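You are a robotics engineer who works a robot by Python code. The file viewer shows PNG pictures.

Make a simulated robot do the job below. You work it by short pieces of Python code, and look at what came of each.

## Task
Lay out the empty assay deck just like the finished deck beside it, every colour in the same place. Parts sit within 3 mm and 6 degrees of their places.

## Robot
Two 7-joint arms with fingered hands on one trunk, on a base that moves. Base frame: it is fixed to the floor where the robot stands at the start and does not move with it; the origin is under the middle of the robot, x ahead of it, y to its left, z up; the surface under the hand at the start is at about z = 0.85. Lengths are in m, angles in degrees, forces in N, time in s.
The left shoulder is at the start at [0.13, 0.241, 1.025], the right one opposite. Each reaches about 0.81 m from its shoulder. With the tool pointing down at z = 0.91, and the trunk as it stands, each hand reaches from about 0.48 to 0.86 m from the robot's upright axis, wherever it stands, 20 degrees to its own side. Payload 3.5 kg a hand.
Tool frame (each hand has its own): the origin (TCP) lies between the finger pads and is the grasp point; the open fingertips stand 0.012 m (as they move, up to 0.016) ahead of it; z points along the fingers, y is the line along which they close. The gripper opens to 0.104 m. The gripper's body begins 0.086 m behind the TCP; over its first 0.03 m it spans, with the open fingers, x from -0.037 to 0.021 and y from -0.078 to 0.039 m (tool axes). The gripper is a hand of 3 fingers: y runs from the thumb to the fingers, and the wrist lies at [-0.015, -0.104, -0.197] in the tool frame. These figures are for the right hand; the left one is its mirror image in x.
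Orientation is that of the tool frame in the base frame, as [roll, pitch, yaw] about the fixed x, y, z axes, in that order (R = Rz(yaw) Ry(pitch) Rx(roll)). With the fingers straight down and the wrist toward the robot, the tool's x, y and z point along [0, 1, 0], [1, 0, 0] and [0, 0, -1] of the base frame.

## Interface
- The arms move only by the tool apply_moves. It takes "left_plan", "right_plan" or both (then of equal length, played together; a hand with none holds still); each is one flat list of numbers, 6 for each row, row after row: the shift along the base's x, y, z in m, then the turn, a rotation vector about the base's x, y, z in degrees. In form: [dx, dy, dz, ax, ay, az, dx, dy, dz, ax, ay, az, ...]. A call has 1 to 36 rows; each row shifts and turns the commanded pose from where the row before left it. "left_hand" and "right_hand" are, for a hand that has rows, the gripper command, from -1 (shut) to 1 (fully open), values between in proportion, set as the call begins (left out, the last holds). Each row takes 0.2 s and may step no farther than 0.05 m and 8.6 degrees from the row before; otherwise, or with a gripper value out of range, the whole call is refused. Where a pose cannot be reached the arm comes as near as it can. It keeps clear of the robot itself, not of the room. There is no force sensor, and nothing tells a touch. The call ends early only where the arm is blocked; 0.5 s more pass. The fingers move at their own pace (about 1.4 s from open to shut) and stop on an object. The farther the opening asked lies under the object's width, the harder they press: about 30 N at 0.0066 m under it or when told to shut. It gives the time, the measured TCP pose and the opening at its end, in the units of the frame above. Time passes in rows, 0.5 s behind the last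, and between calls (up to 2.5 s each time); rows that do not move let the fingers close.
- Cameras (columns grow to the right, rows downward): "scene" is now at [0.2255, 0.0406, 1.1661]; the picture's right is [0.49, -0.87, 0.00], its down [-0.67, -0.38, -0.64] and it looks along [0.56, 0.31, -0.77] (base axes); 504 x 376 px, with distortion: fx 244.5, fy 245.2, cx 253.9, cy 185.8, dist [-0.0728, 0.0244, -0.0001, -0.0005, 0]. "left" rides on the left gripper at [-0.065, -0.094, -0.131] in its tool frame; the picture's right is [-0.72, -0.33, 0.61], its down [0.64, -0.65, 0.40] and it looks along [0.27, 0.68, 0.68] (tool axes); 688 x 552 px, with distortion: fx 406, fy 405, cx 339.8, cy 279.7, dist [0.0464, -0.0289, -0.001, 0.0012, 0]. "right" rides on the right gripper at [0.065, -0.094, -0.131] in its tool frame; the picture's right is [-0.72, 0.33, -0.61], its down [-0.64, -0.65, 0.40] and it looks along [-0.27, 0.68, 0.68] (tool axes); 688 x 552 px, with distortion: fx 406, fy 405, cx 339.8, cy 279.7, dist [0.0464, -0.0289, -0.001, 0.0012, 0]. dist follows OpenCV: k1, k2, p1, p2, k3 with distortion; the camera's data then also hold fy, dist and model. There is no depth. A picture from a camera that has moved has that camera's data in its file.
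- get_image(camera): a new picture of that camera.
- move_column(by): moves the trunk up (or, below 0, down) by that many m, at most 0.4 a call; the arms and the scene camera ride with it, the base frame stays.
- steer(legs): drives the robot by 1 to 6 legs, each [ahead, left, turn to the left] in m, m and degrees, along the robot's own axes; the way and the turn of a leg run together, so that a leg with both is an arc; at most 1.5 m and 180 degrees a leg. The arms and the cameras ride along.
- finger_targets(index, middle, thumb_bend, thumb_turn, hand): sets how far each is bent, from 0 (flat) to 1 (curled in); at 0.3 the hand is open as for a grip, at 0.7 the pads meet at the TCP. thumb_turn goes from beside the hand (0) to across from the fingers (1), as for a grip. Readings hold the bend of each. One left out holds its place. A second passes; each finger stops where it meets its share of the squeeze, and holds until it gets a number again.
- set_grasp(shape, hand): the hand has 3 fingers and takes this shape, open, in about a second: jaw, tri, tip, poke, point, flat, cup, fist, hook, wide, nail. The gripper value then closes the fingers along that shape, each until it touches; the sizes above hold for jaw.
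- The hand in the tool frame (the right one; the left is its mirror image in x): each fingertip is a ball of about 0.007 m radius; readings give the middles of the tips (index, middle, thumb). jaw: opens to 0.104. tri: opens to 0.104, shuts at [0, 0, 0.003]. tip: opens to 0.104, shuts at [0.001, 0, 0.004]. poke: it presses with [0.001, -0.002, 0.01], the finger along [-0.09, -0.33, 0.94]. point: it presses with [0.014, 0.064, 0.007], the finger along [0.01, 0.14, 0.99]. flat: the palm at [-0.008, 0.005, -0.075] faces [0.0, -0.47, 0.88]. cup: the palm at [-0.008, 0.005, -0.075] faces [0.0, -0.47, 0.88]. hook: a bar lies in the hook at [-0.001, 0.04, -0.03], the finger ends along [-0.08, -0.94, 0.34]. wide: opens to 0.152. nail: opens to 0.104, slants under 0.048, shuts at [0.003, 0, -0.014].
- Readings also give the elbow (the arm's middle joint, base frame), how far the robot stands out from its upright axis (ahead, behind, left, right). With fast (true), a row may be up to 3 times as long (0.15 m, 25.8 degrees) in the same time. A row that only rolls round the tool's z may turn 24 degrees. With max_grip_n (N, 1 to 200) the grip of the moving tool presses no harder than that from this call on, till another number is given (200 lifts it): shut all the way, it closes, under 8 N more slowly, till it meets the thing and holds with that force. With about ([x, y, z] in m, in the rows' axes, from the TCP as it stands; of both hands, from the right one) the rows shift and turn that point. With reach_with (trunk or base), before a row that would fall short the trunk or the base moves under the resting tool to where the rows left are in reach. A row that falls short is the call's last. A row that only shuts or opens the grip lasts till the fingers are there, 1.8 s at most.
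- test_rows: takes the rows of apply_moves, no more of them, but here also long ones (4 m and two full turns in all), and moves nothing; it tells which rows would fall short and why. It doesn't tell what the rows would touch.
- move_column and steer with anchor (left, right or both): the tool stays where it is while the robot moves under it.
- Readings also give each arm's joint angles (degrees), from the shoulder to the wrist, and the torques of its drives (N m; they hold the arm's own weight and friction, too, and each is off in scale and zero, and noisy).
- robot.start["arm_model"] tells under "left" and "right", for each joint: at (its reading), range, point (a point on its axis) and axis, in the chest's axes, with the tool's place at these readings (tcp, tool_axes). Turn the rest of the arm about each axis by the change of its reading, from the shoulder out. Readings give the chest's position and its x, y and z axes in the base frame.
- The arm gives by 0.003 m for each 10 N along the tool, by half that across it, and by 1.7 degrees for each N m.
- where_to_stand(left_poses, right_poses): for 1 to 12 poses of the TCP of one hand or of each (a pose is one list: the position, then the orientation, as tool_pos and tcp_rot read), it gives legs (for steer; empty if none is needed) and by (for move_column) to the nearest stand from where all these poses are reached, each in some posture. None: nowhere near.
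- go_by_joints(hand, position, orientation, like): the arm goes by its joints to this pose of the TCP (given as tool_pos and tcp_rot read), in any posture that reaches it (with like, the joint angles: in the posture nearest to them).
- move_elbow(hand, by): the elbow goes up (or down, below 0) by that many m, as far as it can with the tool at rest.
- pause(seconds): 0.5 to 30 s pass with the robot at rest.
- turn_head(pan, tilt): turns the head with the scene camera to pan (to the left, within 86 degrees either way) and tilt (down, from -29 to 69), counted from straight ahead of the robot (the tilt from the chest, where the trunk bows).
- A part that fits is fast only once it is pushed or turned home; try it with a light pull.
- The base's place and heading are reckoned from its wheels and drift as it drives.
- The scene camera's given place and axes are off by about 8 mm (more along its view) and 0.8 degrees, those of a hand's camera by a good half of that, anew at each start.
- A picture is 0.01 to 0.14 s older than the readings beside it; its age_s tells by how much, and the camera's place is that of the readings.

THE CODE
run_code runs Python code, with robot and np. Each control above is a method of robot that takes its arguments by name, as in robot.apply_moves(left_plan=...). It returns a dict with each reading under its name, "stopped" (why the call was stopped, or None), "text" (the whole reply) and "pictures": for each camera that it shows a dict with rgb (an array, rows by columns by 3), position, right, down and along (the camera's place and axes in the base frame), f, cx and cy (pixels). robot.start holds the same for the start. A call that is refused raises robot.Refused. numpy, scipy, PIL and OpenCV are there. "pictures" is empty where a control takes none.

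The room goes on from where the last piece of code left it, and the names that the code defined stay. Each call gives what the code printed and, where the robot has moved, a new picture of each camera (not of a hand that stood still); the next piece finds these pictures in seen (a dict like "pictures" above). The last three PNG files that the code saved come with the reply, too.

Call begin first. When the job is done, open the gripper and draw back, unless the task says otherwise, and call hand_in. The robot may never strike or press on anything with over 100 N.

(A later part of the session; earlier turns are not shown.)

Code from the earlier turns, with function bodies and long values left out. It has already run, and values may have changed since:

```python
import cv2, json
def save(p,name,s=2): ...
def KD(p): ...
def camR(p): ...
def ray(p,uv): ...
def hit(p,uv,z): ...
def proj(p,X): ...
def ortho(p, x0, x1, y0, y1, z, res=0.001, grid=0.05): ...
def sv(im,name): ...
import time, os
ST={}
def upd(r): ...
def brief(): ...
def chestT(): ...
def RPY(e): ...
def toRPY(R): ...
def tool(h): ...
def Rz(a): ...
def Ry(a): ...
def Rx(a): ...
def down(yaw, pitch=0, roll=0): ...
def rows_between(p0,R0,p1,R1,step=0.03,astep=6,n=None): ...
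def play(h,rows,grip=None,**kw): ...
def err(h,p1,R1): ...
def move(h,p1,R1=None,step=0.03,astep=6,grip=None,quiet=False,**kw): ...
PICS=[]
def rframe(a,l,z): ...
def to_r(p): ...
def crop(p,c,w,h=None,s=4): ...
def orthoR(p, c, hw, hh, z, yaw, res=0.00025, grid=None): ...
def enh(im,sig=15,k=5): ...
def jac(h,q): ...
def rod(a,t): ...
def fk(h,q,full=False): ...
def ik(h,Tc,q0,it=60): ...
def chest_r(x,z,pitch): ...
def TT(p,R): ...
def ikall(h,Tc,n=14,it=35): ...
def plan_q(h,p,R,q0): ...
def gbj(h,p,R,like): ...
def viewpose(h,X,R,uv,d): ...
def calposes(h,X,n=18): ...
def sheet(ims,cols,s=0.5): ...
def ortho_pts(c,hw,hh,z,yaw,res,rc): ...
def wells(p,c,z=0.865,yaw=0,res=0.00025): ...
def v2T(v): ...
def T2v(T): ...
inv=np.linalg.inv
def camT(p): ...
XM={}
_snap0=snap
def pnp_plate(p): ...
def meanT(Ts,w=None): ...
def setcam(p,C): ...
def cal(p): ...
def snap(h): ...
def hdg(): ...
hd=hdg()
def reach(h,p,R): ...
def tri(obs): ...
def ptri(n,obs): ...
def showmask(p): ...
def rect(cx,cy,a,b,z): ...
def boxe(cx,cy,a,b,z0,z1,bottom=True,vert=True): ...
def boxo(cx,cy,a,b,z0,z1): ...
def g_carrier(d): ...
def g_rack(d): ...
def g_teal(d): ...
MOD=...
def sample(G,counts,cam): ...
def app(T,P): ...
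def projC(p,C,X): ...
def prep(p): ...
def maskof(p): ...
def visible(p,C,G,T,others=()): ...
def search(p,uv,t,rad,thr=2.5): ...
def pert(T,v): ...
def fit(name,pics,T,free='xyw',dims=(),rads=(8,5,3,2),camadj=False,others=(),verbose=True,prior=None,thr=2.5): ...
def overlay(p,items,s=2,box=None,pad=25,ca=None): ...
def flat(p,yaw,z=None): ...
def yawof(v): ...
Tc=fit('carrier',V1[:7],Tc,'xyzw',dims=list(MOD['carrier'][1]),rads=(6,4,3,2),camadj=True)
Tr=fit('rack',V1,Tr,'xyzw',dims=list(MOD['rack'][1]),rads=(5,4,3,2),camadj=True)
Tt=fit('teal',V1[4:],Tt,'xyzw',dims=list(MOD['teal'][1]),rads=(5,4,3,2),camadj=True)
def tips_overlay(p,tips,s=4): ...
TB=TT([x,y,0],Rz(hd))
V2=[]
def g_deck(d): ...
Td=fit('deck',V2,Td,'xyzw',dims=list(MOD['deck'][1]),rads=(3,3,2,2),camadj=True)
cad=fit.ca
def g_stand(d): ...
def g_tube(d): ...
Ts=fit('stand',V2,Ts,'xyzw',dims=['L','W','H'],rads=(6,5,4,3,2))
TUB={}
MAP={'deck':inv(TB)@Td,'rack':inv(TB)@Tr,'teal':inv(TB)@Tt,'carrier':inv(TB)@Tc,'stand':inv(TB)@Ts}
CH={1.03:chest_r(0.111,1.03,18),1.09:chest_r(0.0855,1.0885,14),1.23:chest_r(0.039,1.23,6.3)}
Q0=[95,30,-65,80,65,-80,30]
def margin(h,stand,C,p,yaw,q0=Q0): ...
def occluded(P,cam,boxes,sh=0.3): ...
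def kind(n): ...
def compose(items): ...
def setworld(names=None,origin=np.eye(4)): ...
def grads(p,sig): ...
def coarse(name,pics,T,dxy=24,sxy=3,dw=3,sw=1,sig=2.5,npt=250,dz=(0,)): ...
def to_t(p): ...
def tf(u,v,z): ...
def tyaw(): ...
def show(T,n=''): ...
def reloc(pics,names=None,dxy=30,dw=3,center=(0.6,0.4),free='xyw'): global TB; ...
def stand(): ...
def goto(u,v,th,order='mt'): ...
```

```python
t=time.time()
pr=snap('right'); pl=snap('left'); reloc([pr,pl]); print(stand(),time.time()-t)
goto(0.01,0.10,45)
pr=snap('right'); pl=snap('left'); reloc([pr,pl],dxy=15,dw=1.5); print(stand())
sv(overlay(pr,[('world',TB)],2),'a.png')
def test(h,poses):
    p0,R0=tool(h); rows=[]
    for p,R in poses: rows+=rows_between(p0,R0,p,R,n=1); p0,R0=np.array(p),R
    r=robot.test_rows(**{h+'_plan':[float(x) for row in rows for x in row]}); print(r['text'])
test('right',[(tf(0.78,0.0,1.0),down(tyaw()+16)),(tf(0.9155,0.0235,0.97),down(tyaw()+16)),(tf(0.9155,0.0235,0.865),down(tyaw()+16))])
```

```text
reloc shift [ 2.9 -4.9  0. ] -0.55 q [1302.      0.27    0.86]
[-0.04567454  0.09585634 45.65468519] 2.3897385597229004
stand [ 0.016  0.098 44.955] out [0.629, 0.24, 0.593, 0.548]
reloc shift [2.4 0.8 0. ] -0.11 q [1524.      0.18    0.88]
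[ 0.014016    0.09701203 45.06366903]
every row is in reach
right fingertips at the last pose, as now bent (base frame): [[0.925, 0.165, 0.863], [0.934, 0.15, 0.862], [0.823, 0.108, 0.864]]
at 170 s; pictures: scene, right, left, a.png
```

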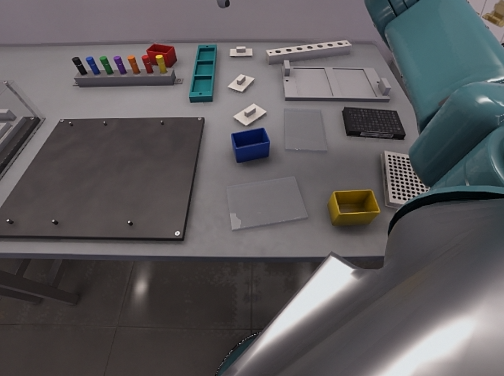

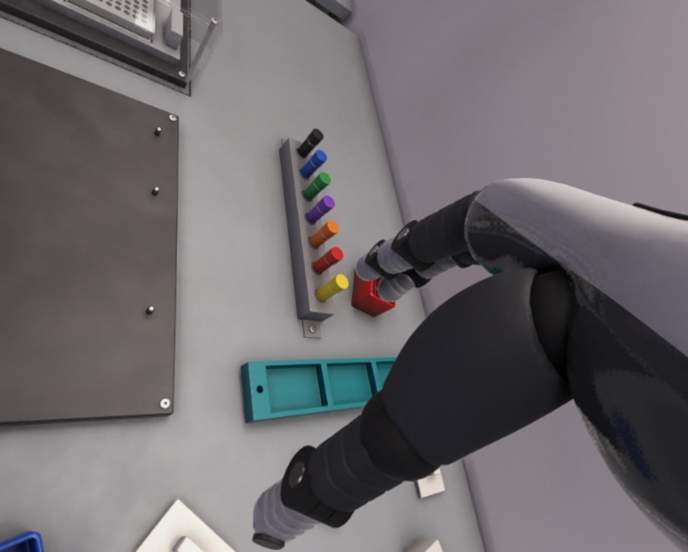

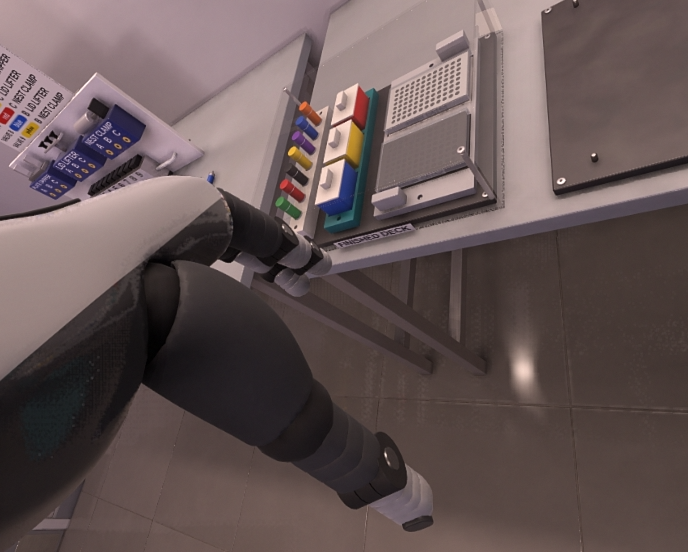

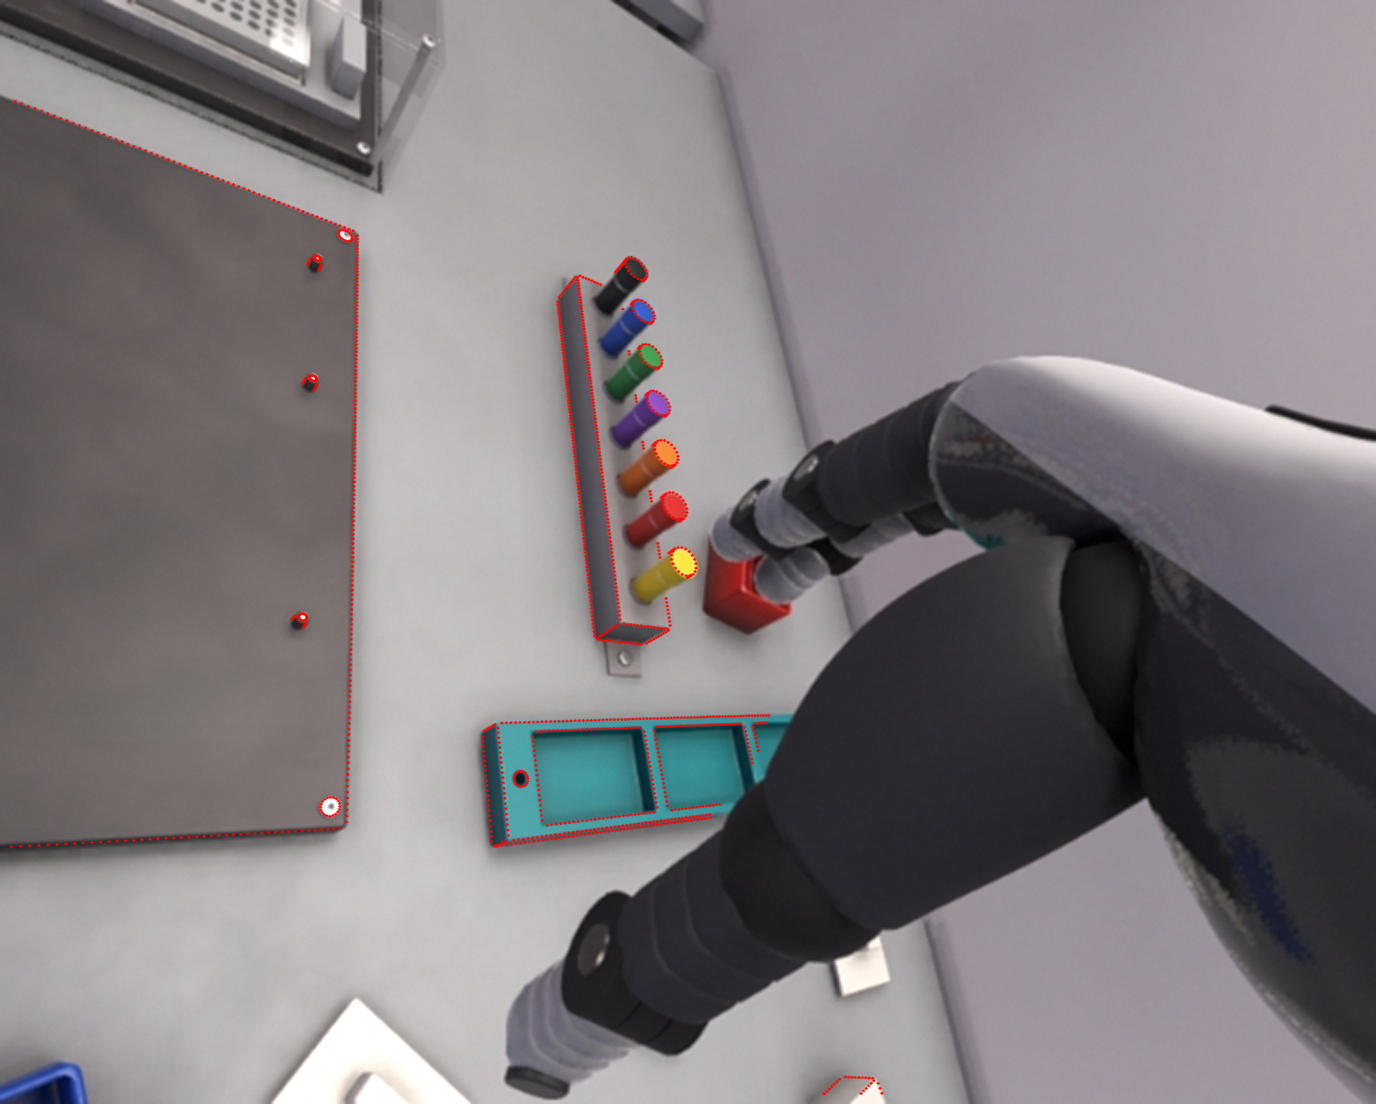

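```python
move('right',tf(0.76,0.0,1.02),down(tyaw()+16))
def grip(h,g,**kw):
    r=upd(robot.apply_moves(**{h+'_plan':[0.0]*6,h+'_hand':float(g)},**kw)); return r
GP=[]
for g in(0.6,0.2,-0.2,-0.5,-0.8):
    grip('right',g); p=snap('right'); p['tips']=ST['right_fingertips']; p['w']=ST['right_grip_width']; GP.append(p)
    print(g,ST['right_grip_width'],ST['right_fingertips'],ST['right_bend'])
grip('right',1); p=snap('right'); p['tips']=ST['right_fingertips']; p['w']=ST['right_grip_width']; GP=[p]+GP
sv(sheet([p['rgb'] for p in GP],2,1),'a.png')
```

```text
right err [-2.8 -0.9  0.7] [-0.14 -0.18 -0.04] q [83.8, 96.5, -46.8, 97.6, 76.5, -80.6, 29.6] w 0.1037
0.6 0.0808 [[0.006, 0.0475, 0.0041], [-0.0116, 0.0476, 0.0042], [-0.0005, -0.0481, 0.0033]] [0.38, 0.39, 0.4, 0.99]
0.2 0.0609 [[0.0062, 0.0379, 0.0031], [-0.0106, 0.0385, 0.004], [-0.0004, -0.039, 0.0033]] [0.46, 0.46, 0.47, 0.99]
-0.2 0.0426 [[0.005, 0.0273, 0.0045], [-0.0117, 0.0279, 0.0033], [0.0003, -0.0292, 0.0027]] [0.54, 0.54, 0.53, 1.0]
-0.5 0.0232 [[0.0058, 0.0191, 0.0038], [-0.0106, 0.0194, 0.0045], [0.0002, -0.0188, 0.0035]] [0.61, 0.61, 0.61, 1.0]
-0.8 0.0095 [[0.0064, 0.0115, 0.0039], [-0.011, 0.0116, 0.0043], [0.0004, -0.0116, 0.0029]] [0.66, 0.67, 0.66, 1.0]
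at 185 s; pictures: scene, right, a.png
```

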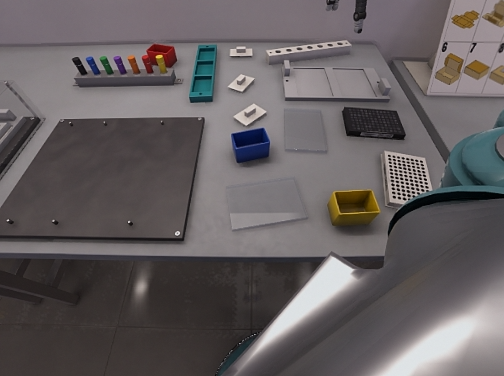

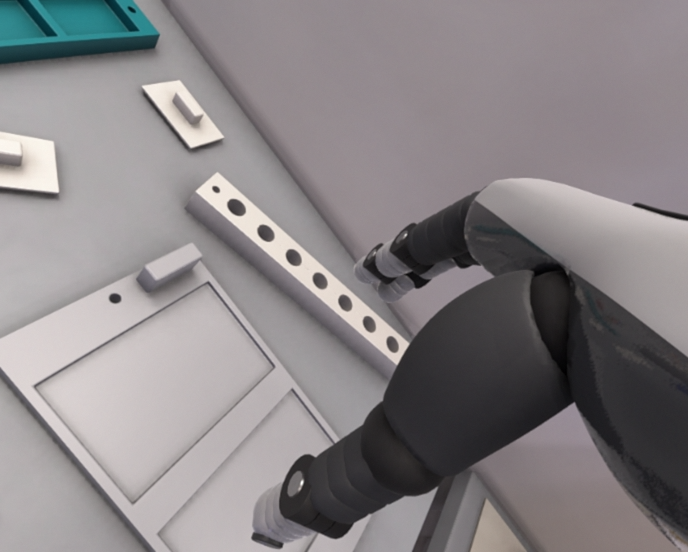

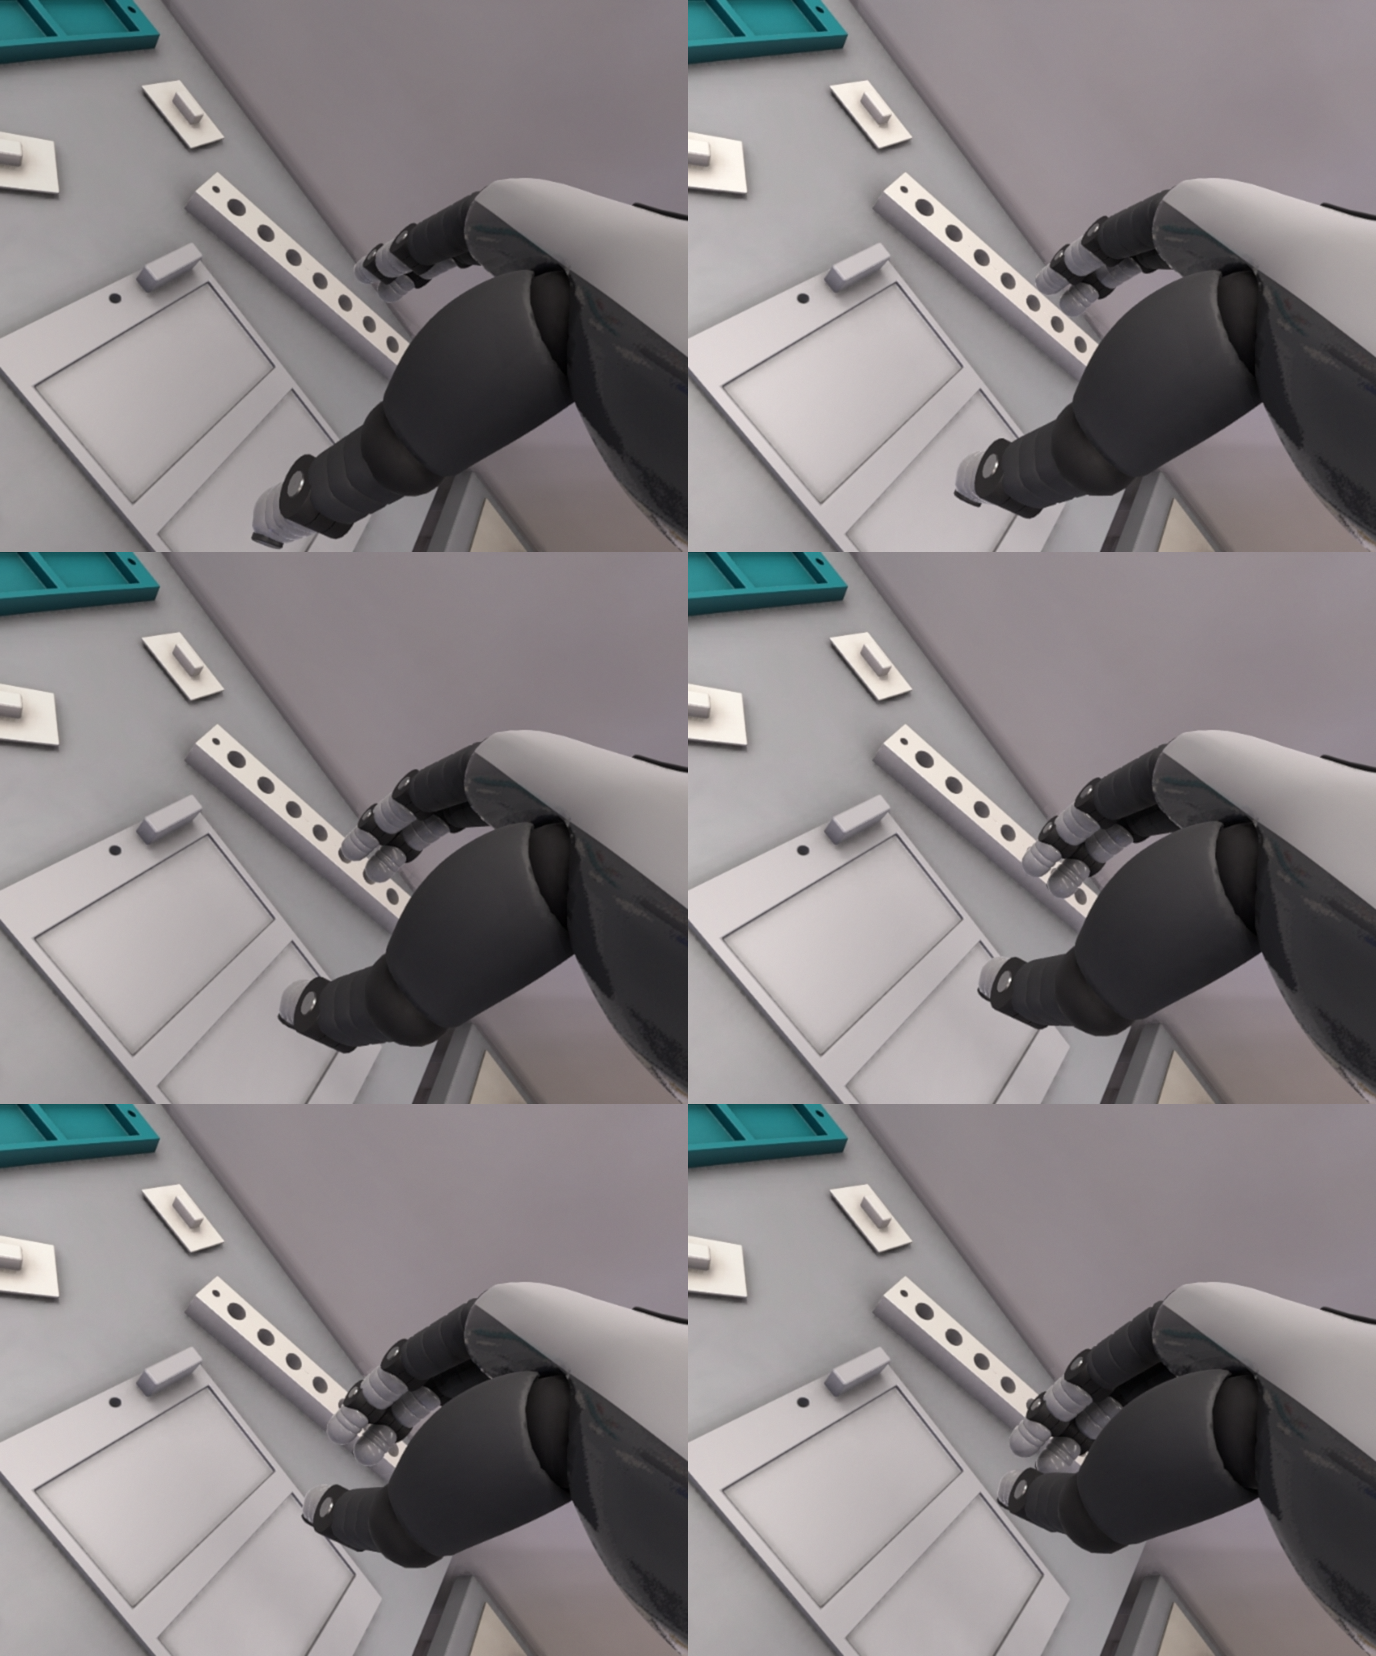

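```python
def handmask(h,tips):
    sg=1 if h=='right' else -1; C=XM[h]; p0=dict(f=406,fy=405,cx=339.8,cy=279.7,dist=[0.0464,-0.0289,-0.001,0.0012,0])
    mir=lambda P:np.array(P,float) if h=='right' else np.c_[686-np.array(P,float)[:,0],np.array(P,float)[:,1]-3]
    def ball(X,r):
        X=np.array(X,float); v=X-C[:3,3]; v/=np.linalg.norm(v); a=np.cross(v,[0,0,1.]);a/=np.linalg.norm(a);b=np.cross(v,a); an=np.linspace(0,6.283,16)
        return projC(p0,C,X+r*(np.cos(an)[:,None]*a+np.sin(an)[:,None]*b))
    m=np.zeros((552,688),np.uint8)
    cv2.fillPoly(m,[mir([(470,186),(495,173),(540,173),(640,194),(700,200),(700,560),(670,560),(600,470),(570,415),(500,452),(445,484),(400,440),(376,400),(386,355),(420,310),(465,278)]).astype(np.int32)],1)
    tips=np.array(tips,float)
    for P in(np.vstack([ball(tips[0],0.009),ball(tips[1],0.009),ball(tips[0]+[0,0.004,-0.015],0.011),mir([(480,184),(392,224),(480,280),(440,295)])]),
             np.vstack([ball(tips[2],0.0095),ball(tips[2]+[0,-0.005,-0.016],0.0115),mir([(385,392),(445,482),(410,480)])])):
        cv2.fillPoly(m,[cv2.convexHull(P.astype(np.int32))],1)
    return cv2.dilate(m,np.ones((5,5)))
def snap(h):
    p=_snap0(h); p['chest']=chestT()
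    if h!='scene': p['tips']=ST[h+'_fingertips']; p['mask']=handmask(h,p['tips'])
    return cal(p)
def showmask(p):
    im=np.asarray(p['rgb']).astype(np.uint8).copy(); cs,_=cv2.findContours(maskof(p),cv2.RETR_LIST,cv2.CHAIN_APPROX_NONE); cv2.drawContours(im,cs,-1,(0,255,0),1); return im
for p in GP: p['mask']=handmask('right',p['tips'])
sv(sheet([showmask(p) for p in GP],3,0.7),'m.png')
def gval(w): return w/0.052-1
def best(h):
    p=snap(h); return p['T'],p
def goT(h,T,step=0.03,astep=6,grip=None,n=1,tol=0.0008,**kw):
    # move by the difference between the fused pose estimate and the target
    for k in range(n+1):
        Tn,p=best(h); e=T[:3,3]-Tn[:3,3]; er=np.degrees(T2v(T@inv(Tn))[3:])
        if k==n or (k>0 and np.linalg.norm(e)<tol and np.linalg.norm(er)<0.15): break
        r=play(h,rows_between(Tn[:3,3],Tn[:3,:3],T[:3,3],T[:3,:3],step,astep),grip,**kw)
        if r['stopped']: n=k+1
    print(h,'at',to_t(Tn[:3,3]).round(4),'err',(-e*1000).round(1),(-er).round(2),'q',np.round(ST[h+'_joint angles']).astype(int),'w',ST[h+'_grip_width'])
    return p
def TD(u,v,z,yaw,pitch=0,roll=0): return TT(tf(u,v,z),down(tyaw()+yaw,pitch,roll))
p1=GP[0]
p2=goT('right',TD(0.84,-0.03,0.97,16),grip=gval(0.06))
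p3=goT('right',TD(0.905,0.02,0.94,16))
Tr=fit('rack',[p1,p2,p3],TB@MAP['rack'],'xyzw',rads=(5,3,2),camadj=True); show(Tr,'rack')
sv(np.hstack([overlay(p,[('rack',Tr)],1) for p in(p2,p3)]),'a.png')
```

```text
right at [ 0.8399 -0.0302  0.9711] err [-0.1 -0.2  1.1] [-0.17  0.12  0.1 ] q [ 81  88 -48  74  75 -72  14] w 0.0605
right at [0.9053 0.0193 0.9398] err [ 0.4 -0.6 -0.2] [0.02 0.24 0.23] q [ 92  68 -53  47  66 -69   4] w 0.0605
rack n 1278 med|r| 0.18 in<0.7 0.83 pos(r) [ 0.5849 -0.6899  0.8528] rpy(r) [ 0.    0.   61.06] sd [0.34 0.35 0.35 0.06]
rack table [0.9156 0.0238 0.8528] [  0.     0.   106.12]
at 190 s; pictures: scene, right, m.png, a.png
```

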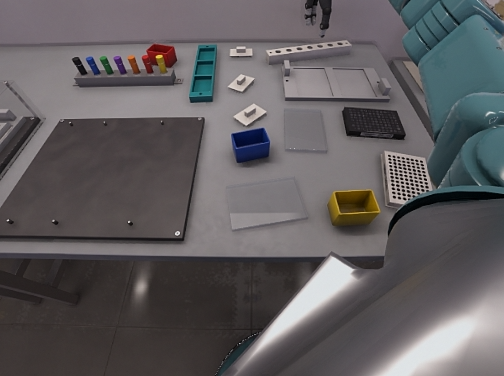

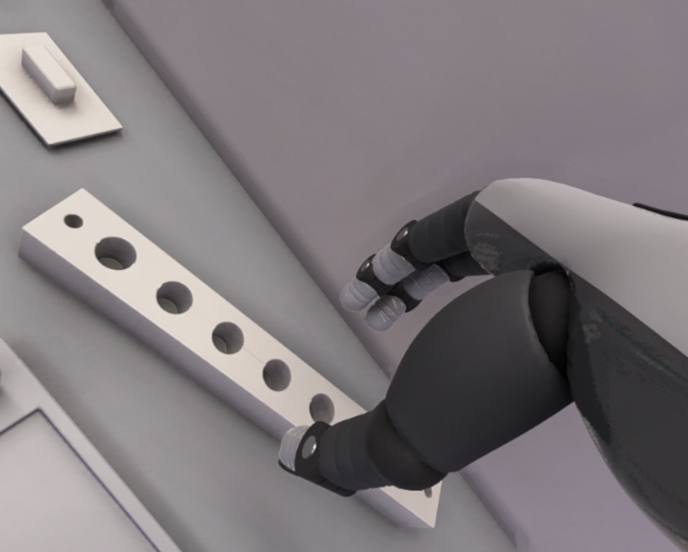

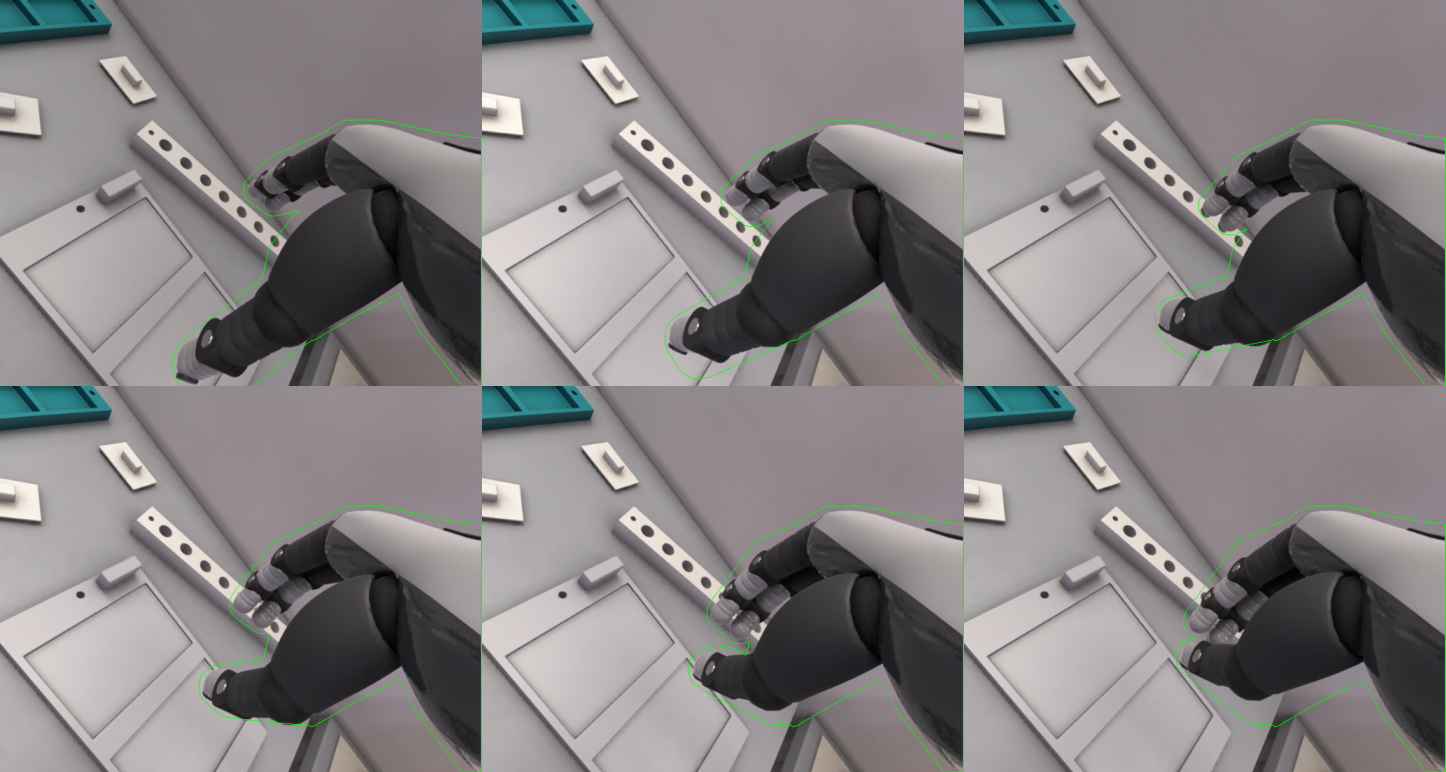

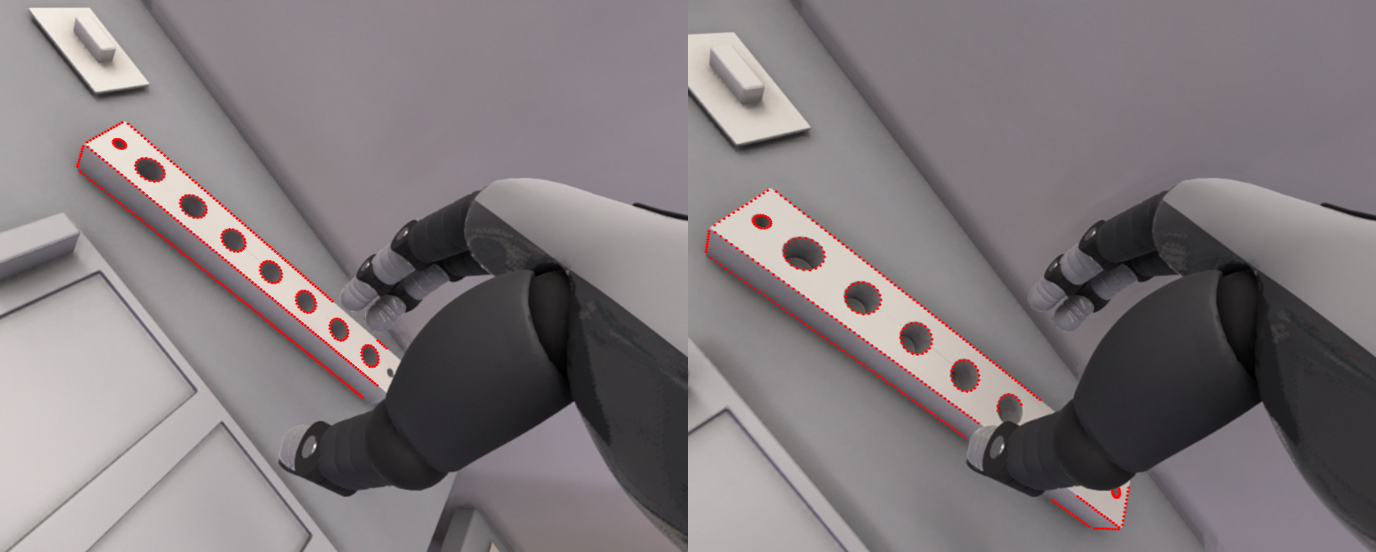

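```python
def graspT(T,z,dx=0.0,flip=False,along=False):
    # tool y across the part's long axis (or along it)
    yw=yawof(T[:3,0])-(0 if along else 90)+(180 if flip else 0); R=down(yw)
    p=np.array([T[0,3],T[1,3],z])+R[:,0]*dx; return TT(p,R)
def up(T,dz): T=T.copy(); T[2,3]+=dz; return T
def shift(h,d,step=0.01,grip=None,**kw):
    d=np.array(d,float); n=max(1,int(np.ceil(np.linalg.norm(d)/step))); return play(h,[list(d/n)+[0,0,0]]*n,grip,**kw)
G=graspT(Tr,0.871,0.001)
p=goT('right',up(G,0.03))
p=goT('right',G,step=0.01,n=2)
T1=fit('rack',[p],Tr,'xyzw',rads=(4,2)); print('in tool',(inv(p['T'])@T1)[:3,3].round(4))
grip('right',-1,max_grip_n=20); print(ST['right_grip_width'],ST['right_fingertips'])
p=snap('right'); T2=fit('rack',[p],T1,'xyzabw',rads=(6,4,2)); show(T2)
sv(overlay(p,[('rack',T2)],2),'a.png')
```

```text
right at [0.916  0.0249 0.9001] err [ 0.7  0.3 -0.9] [ 0.06 -0.32 -0.45] q [ 87  66 -53  44  67 -63   4] w 0.0605
right at [0.9155 0.0245 0.8715] err [ 0.3 -0.2  0.5] [-0.01  0.18 -0.02] q [ 83  65 -52  43  69 -59   3] w 0.0605
rack n 73 med|r| 0.58 in<0.7 0.55 pos(r) [ 0.5843 -0.6888  0.854 ] rpy(r) [ 0.   0.  61.4] sd [0.86 0.57 0.86 0.15]
in tool [-0.0001 -0.0011  0.0175]
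0.0325 [[0.0056, 0.0259, 0.0041], [-0.0108, 0.028, 0.0035], [-0.0002, -0.0169, 0.0026]]
rack n 96 med|r| 0.64 in<0.7 0.51 pos(r) [ 0.5846 -0.6873  0.8588] rpy(r) [-5.   -1.65 62.49] sd [0.55 0.34 0.71 0.73 0.98 0.3 ]
 table [0.9136 0.0254 0.8588] [ -5.    -1.65 107.56]
at 194 s; pictures: scene, right, a.png
```

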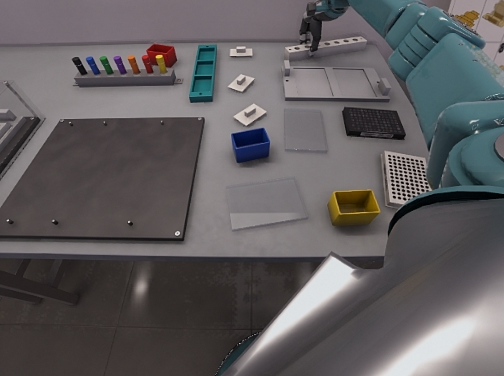

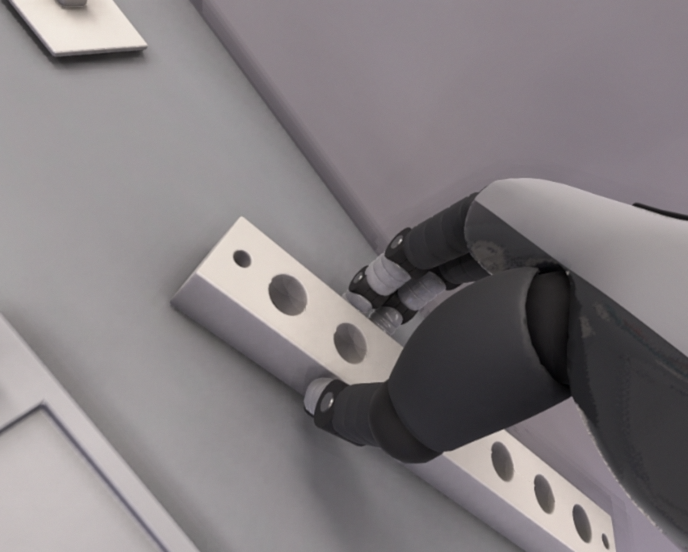

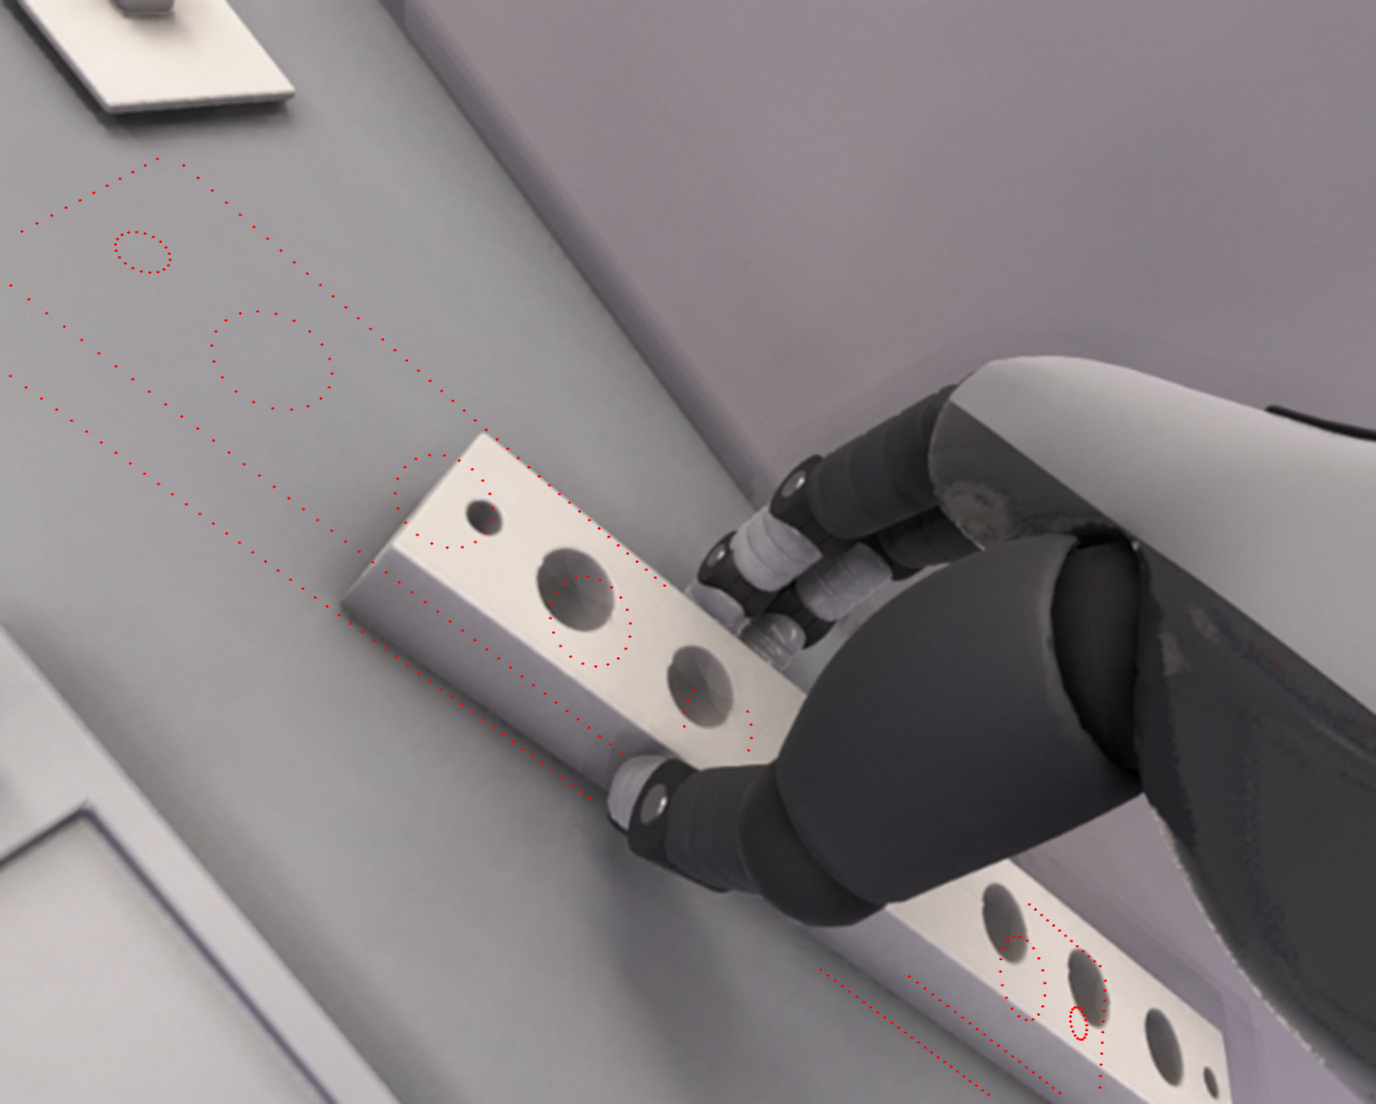

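```python
for p in PICS[-8:]: print(p['id'],to_t(p['T'][:3,3]).round(4),p['q'])
sv(sheet([overlay(p,[('rack',Tr)],1) for p in PICS[-6:]],2,1),'a.png')
save(seen['scene'],'b.png',3)
```

```text
89 [ 0.8399 -0.0302  0.9711] [80.6, 87.6, -48.3, 73.8, 75.0, -71.6, 13.8]
90 [0.9053 0.0193 0.9398] [92.1, 67.9, -53.3, 47.2, 66.3, -68.7, 4.0]
91 [0.9053 0.0193 0.9398] [92.1, 67.9, -53.3, 47.2, 66.3, -68.7, 4.0]
92 [0.916  0.0249 0.9001] [87.3, 65.7, -53.0, 43.7, 67.1, -62.6, 3.6]
93 [0.916  0.0249 0.9001] [87.3, 65.7, -53.0, 43.7, 67.1, -62.6, 3.6]
94 [0.9155 0.0246 0.8715] [83.3, 65.3, -52.5, 42.9, 68.7, -59.4, 2.9]
95 [0.9155 0.0245 0.8715] [83.3, 65.3, -52.5, 42.8, 68.7, -59.4, 3.0]
96 [0.9156 0.0246 0.871 ] [83.2, 65.3, -52.5, 42.9, 68.7, -59.3, 3.1]
at 194 s; pictures: a.png, b.png
```

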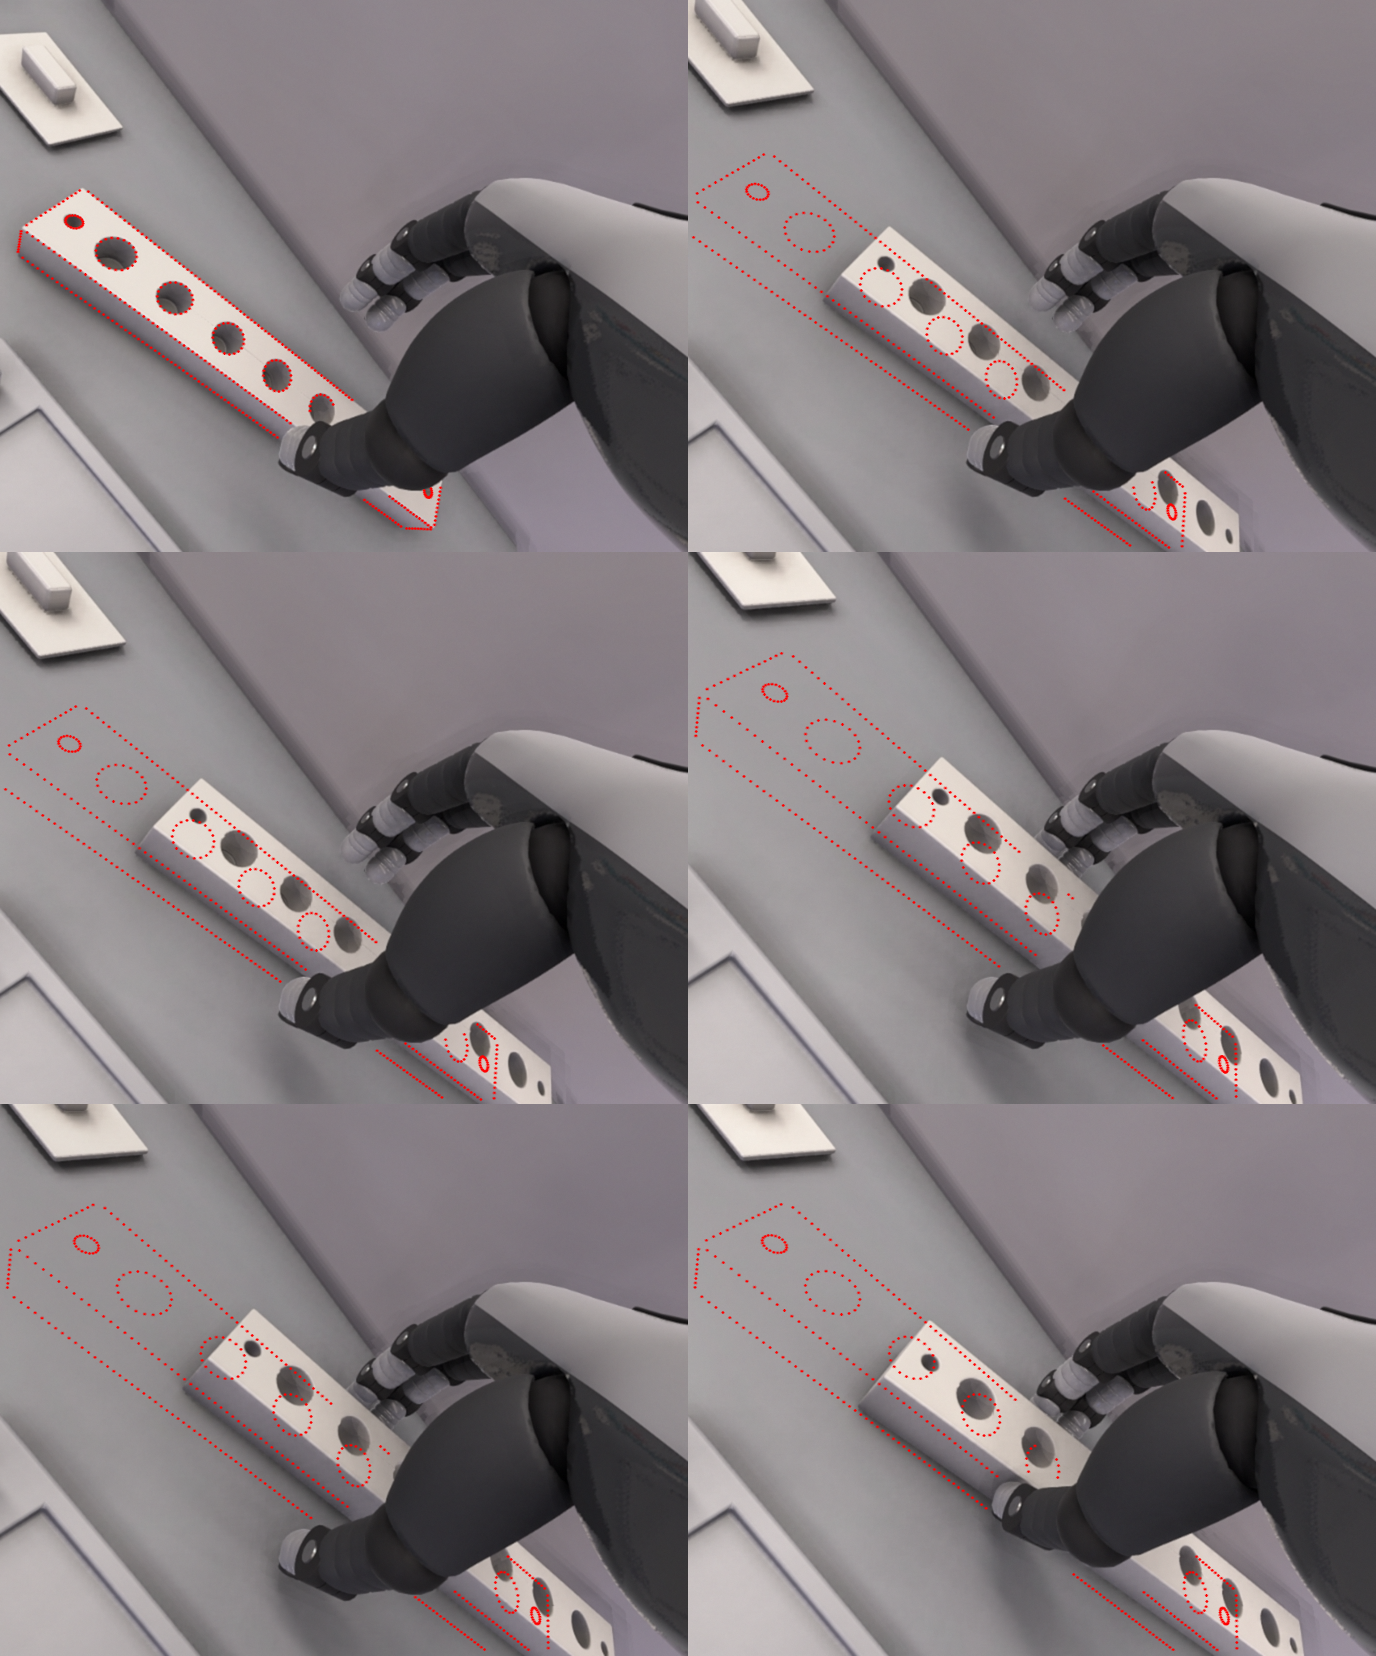

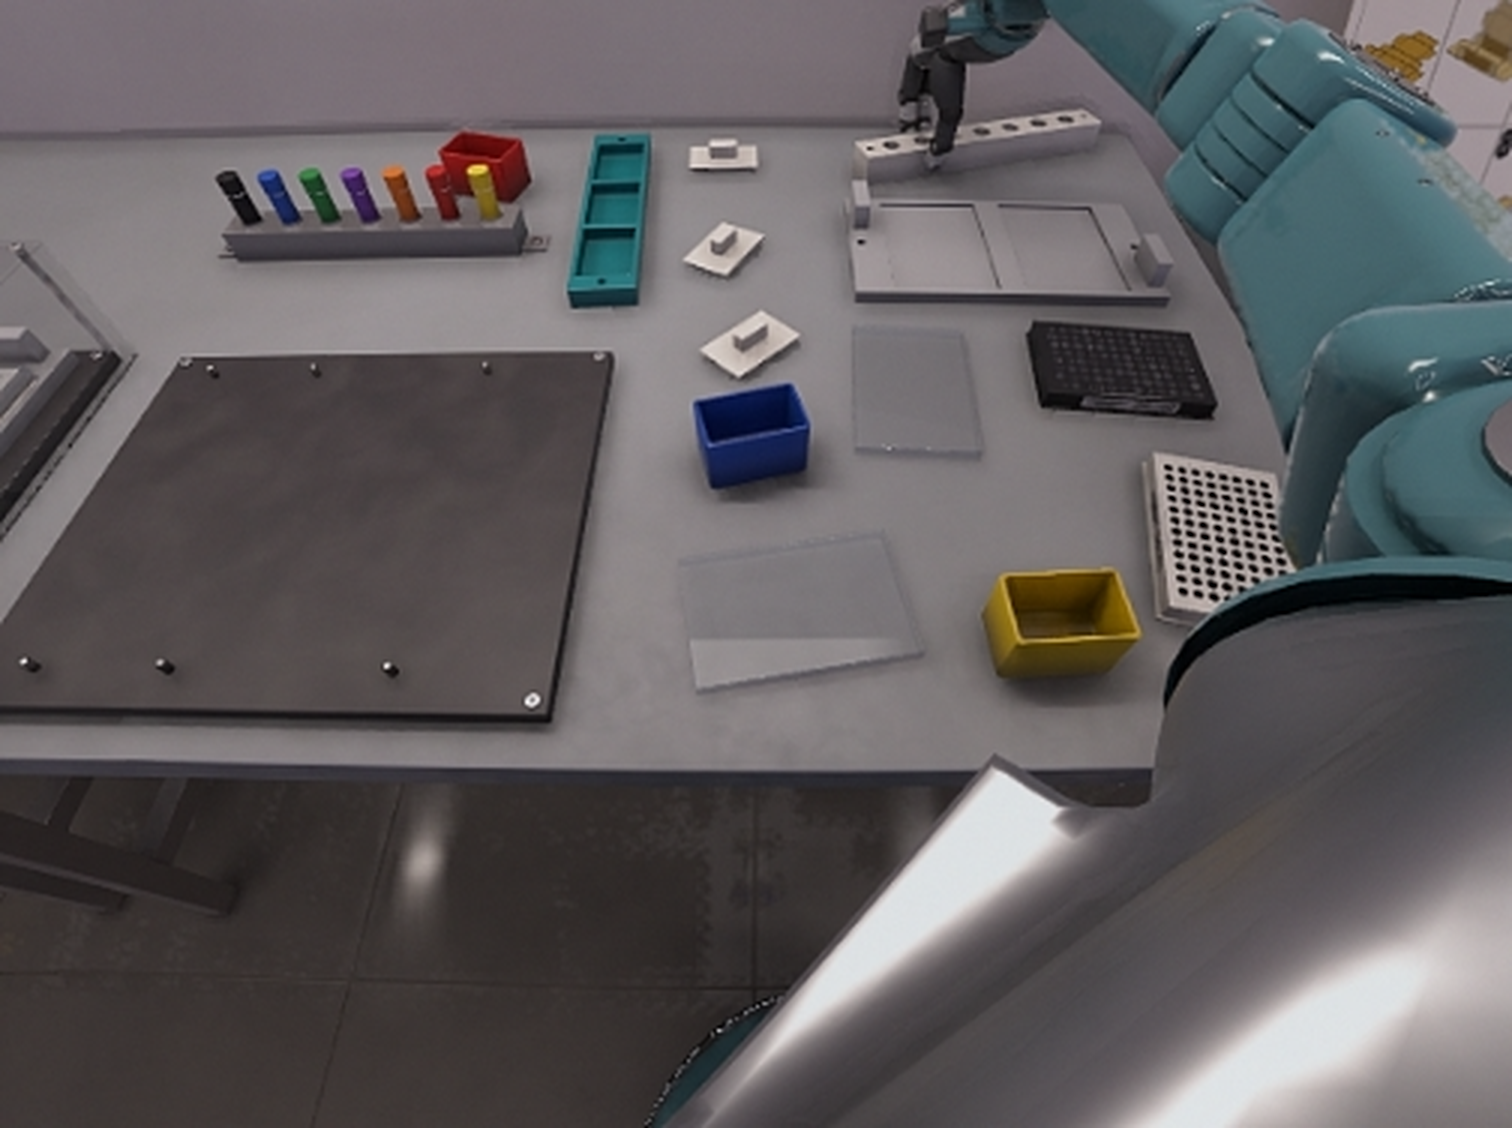

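```python
grip('right',gval(0.06))
shift('right',[0,0,0.07],0.015)
p1=snap('right')
T=Tr.copy(); T[:3,3]-=0.055*T[:3,0]
T=coarse('rack',[p1],T,15,2,4,1,2); print(coarse.v)
T=fit('rack',[p1],T,'xyw',rads=(5,3,2)); show(T,'rack'); Tr=T
G=graspT(Tr,0.871,0.001)
test('right',[(G[:3,3]+[0,0,0.06],G[:3,:3]),(G[:3,3],G[:3,:3])]); print(reach('right',G[:3,3],G[:3,:3]))
sv(overlay(p1,[('rack',Tr)],2),'a.png')
```

```text
(np.float64(9.0), np.float64(-1.0), np.int64(0), np.float64(2.0))
rack n 363 med|r| 0.39 in<0.7 0.77 pos(r) [ 0.5624 -0.7465  0.8528] rpy(r) [ 0.    0.   63.58] sd [0.09 0.1  0.05]
rack table [ 0.9398 -0.0322  0.8528] [  0.     0.   108.65]
right hand would fall short: row 1, 2 (row 1: the arm is stretched; short by 0.02 m and 1.0 degrees; the last pose is in reach with the trunk moved by -0.05 m; with reach_with the robot looks for a place from which the rows are in reach)
right fingertips at the last pose, as now bent (base frame): [[0.94, 0.109, 0.868], [0.949, 0.094, 0.868], [0.877, 0.067, 0.868]]
(np.float64(19.3), 3, array([ 98.,  53., -25.,   5.,  47., -59., -31.]))
at 197 s; pictures: scene, right, a.png
```

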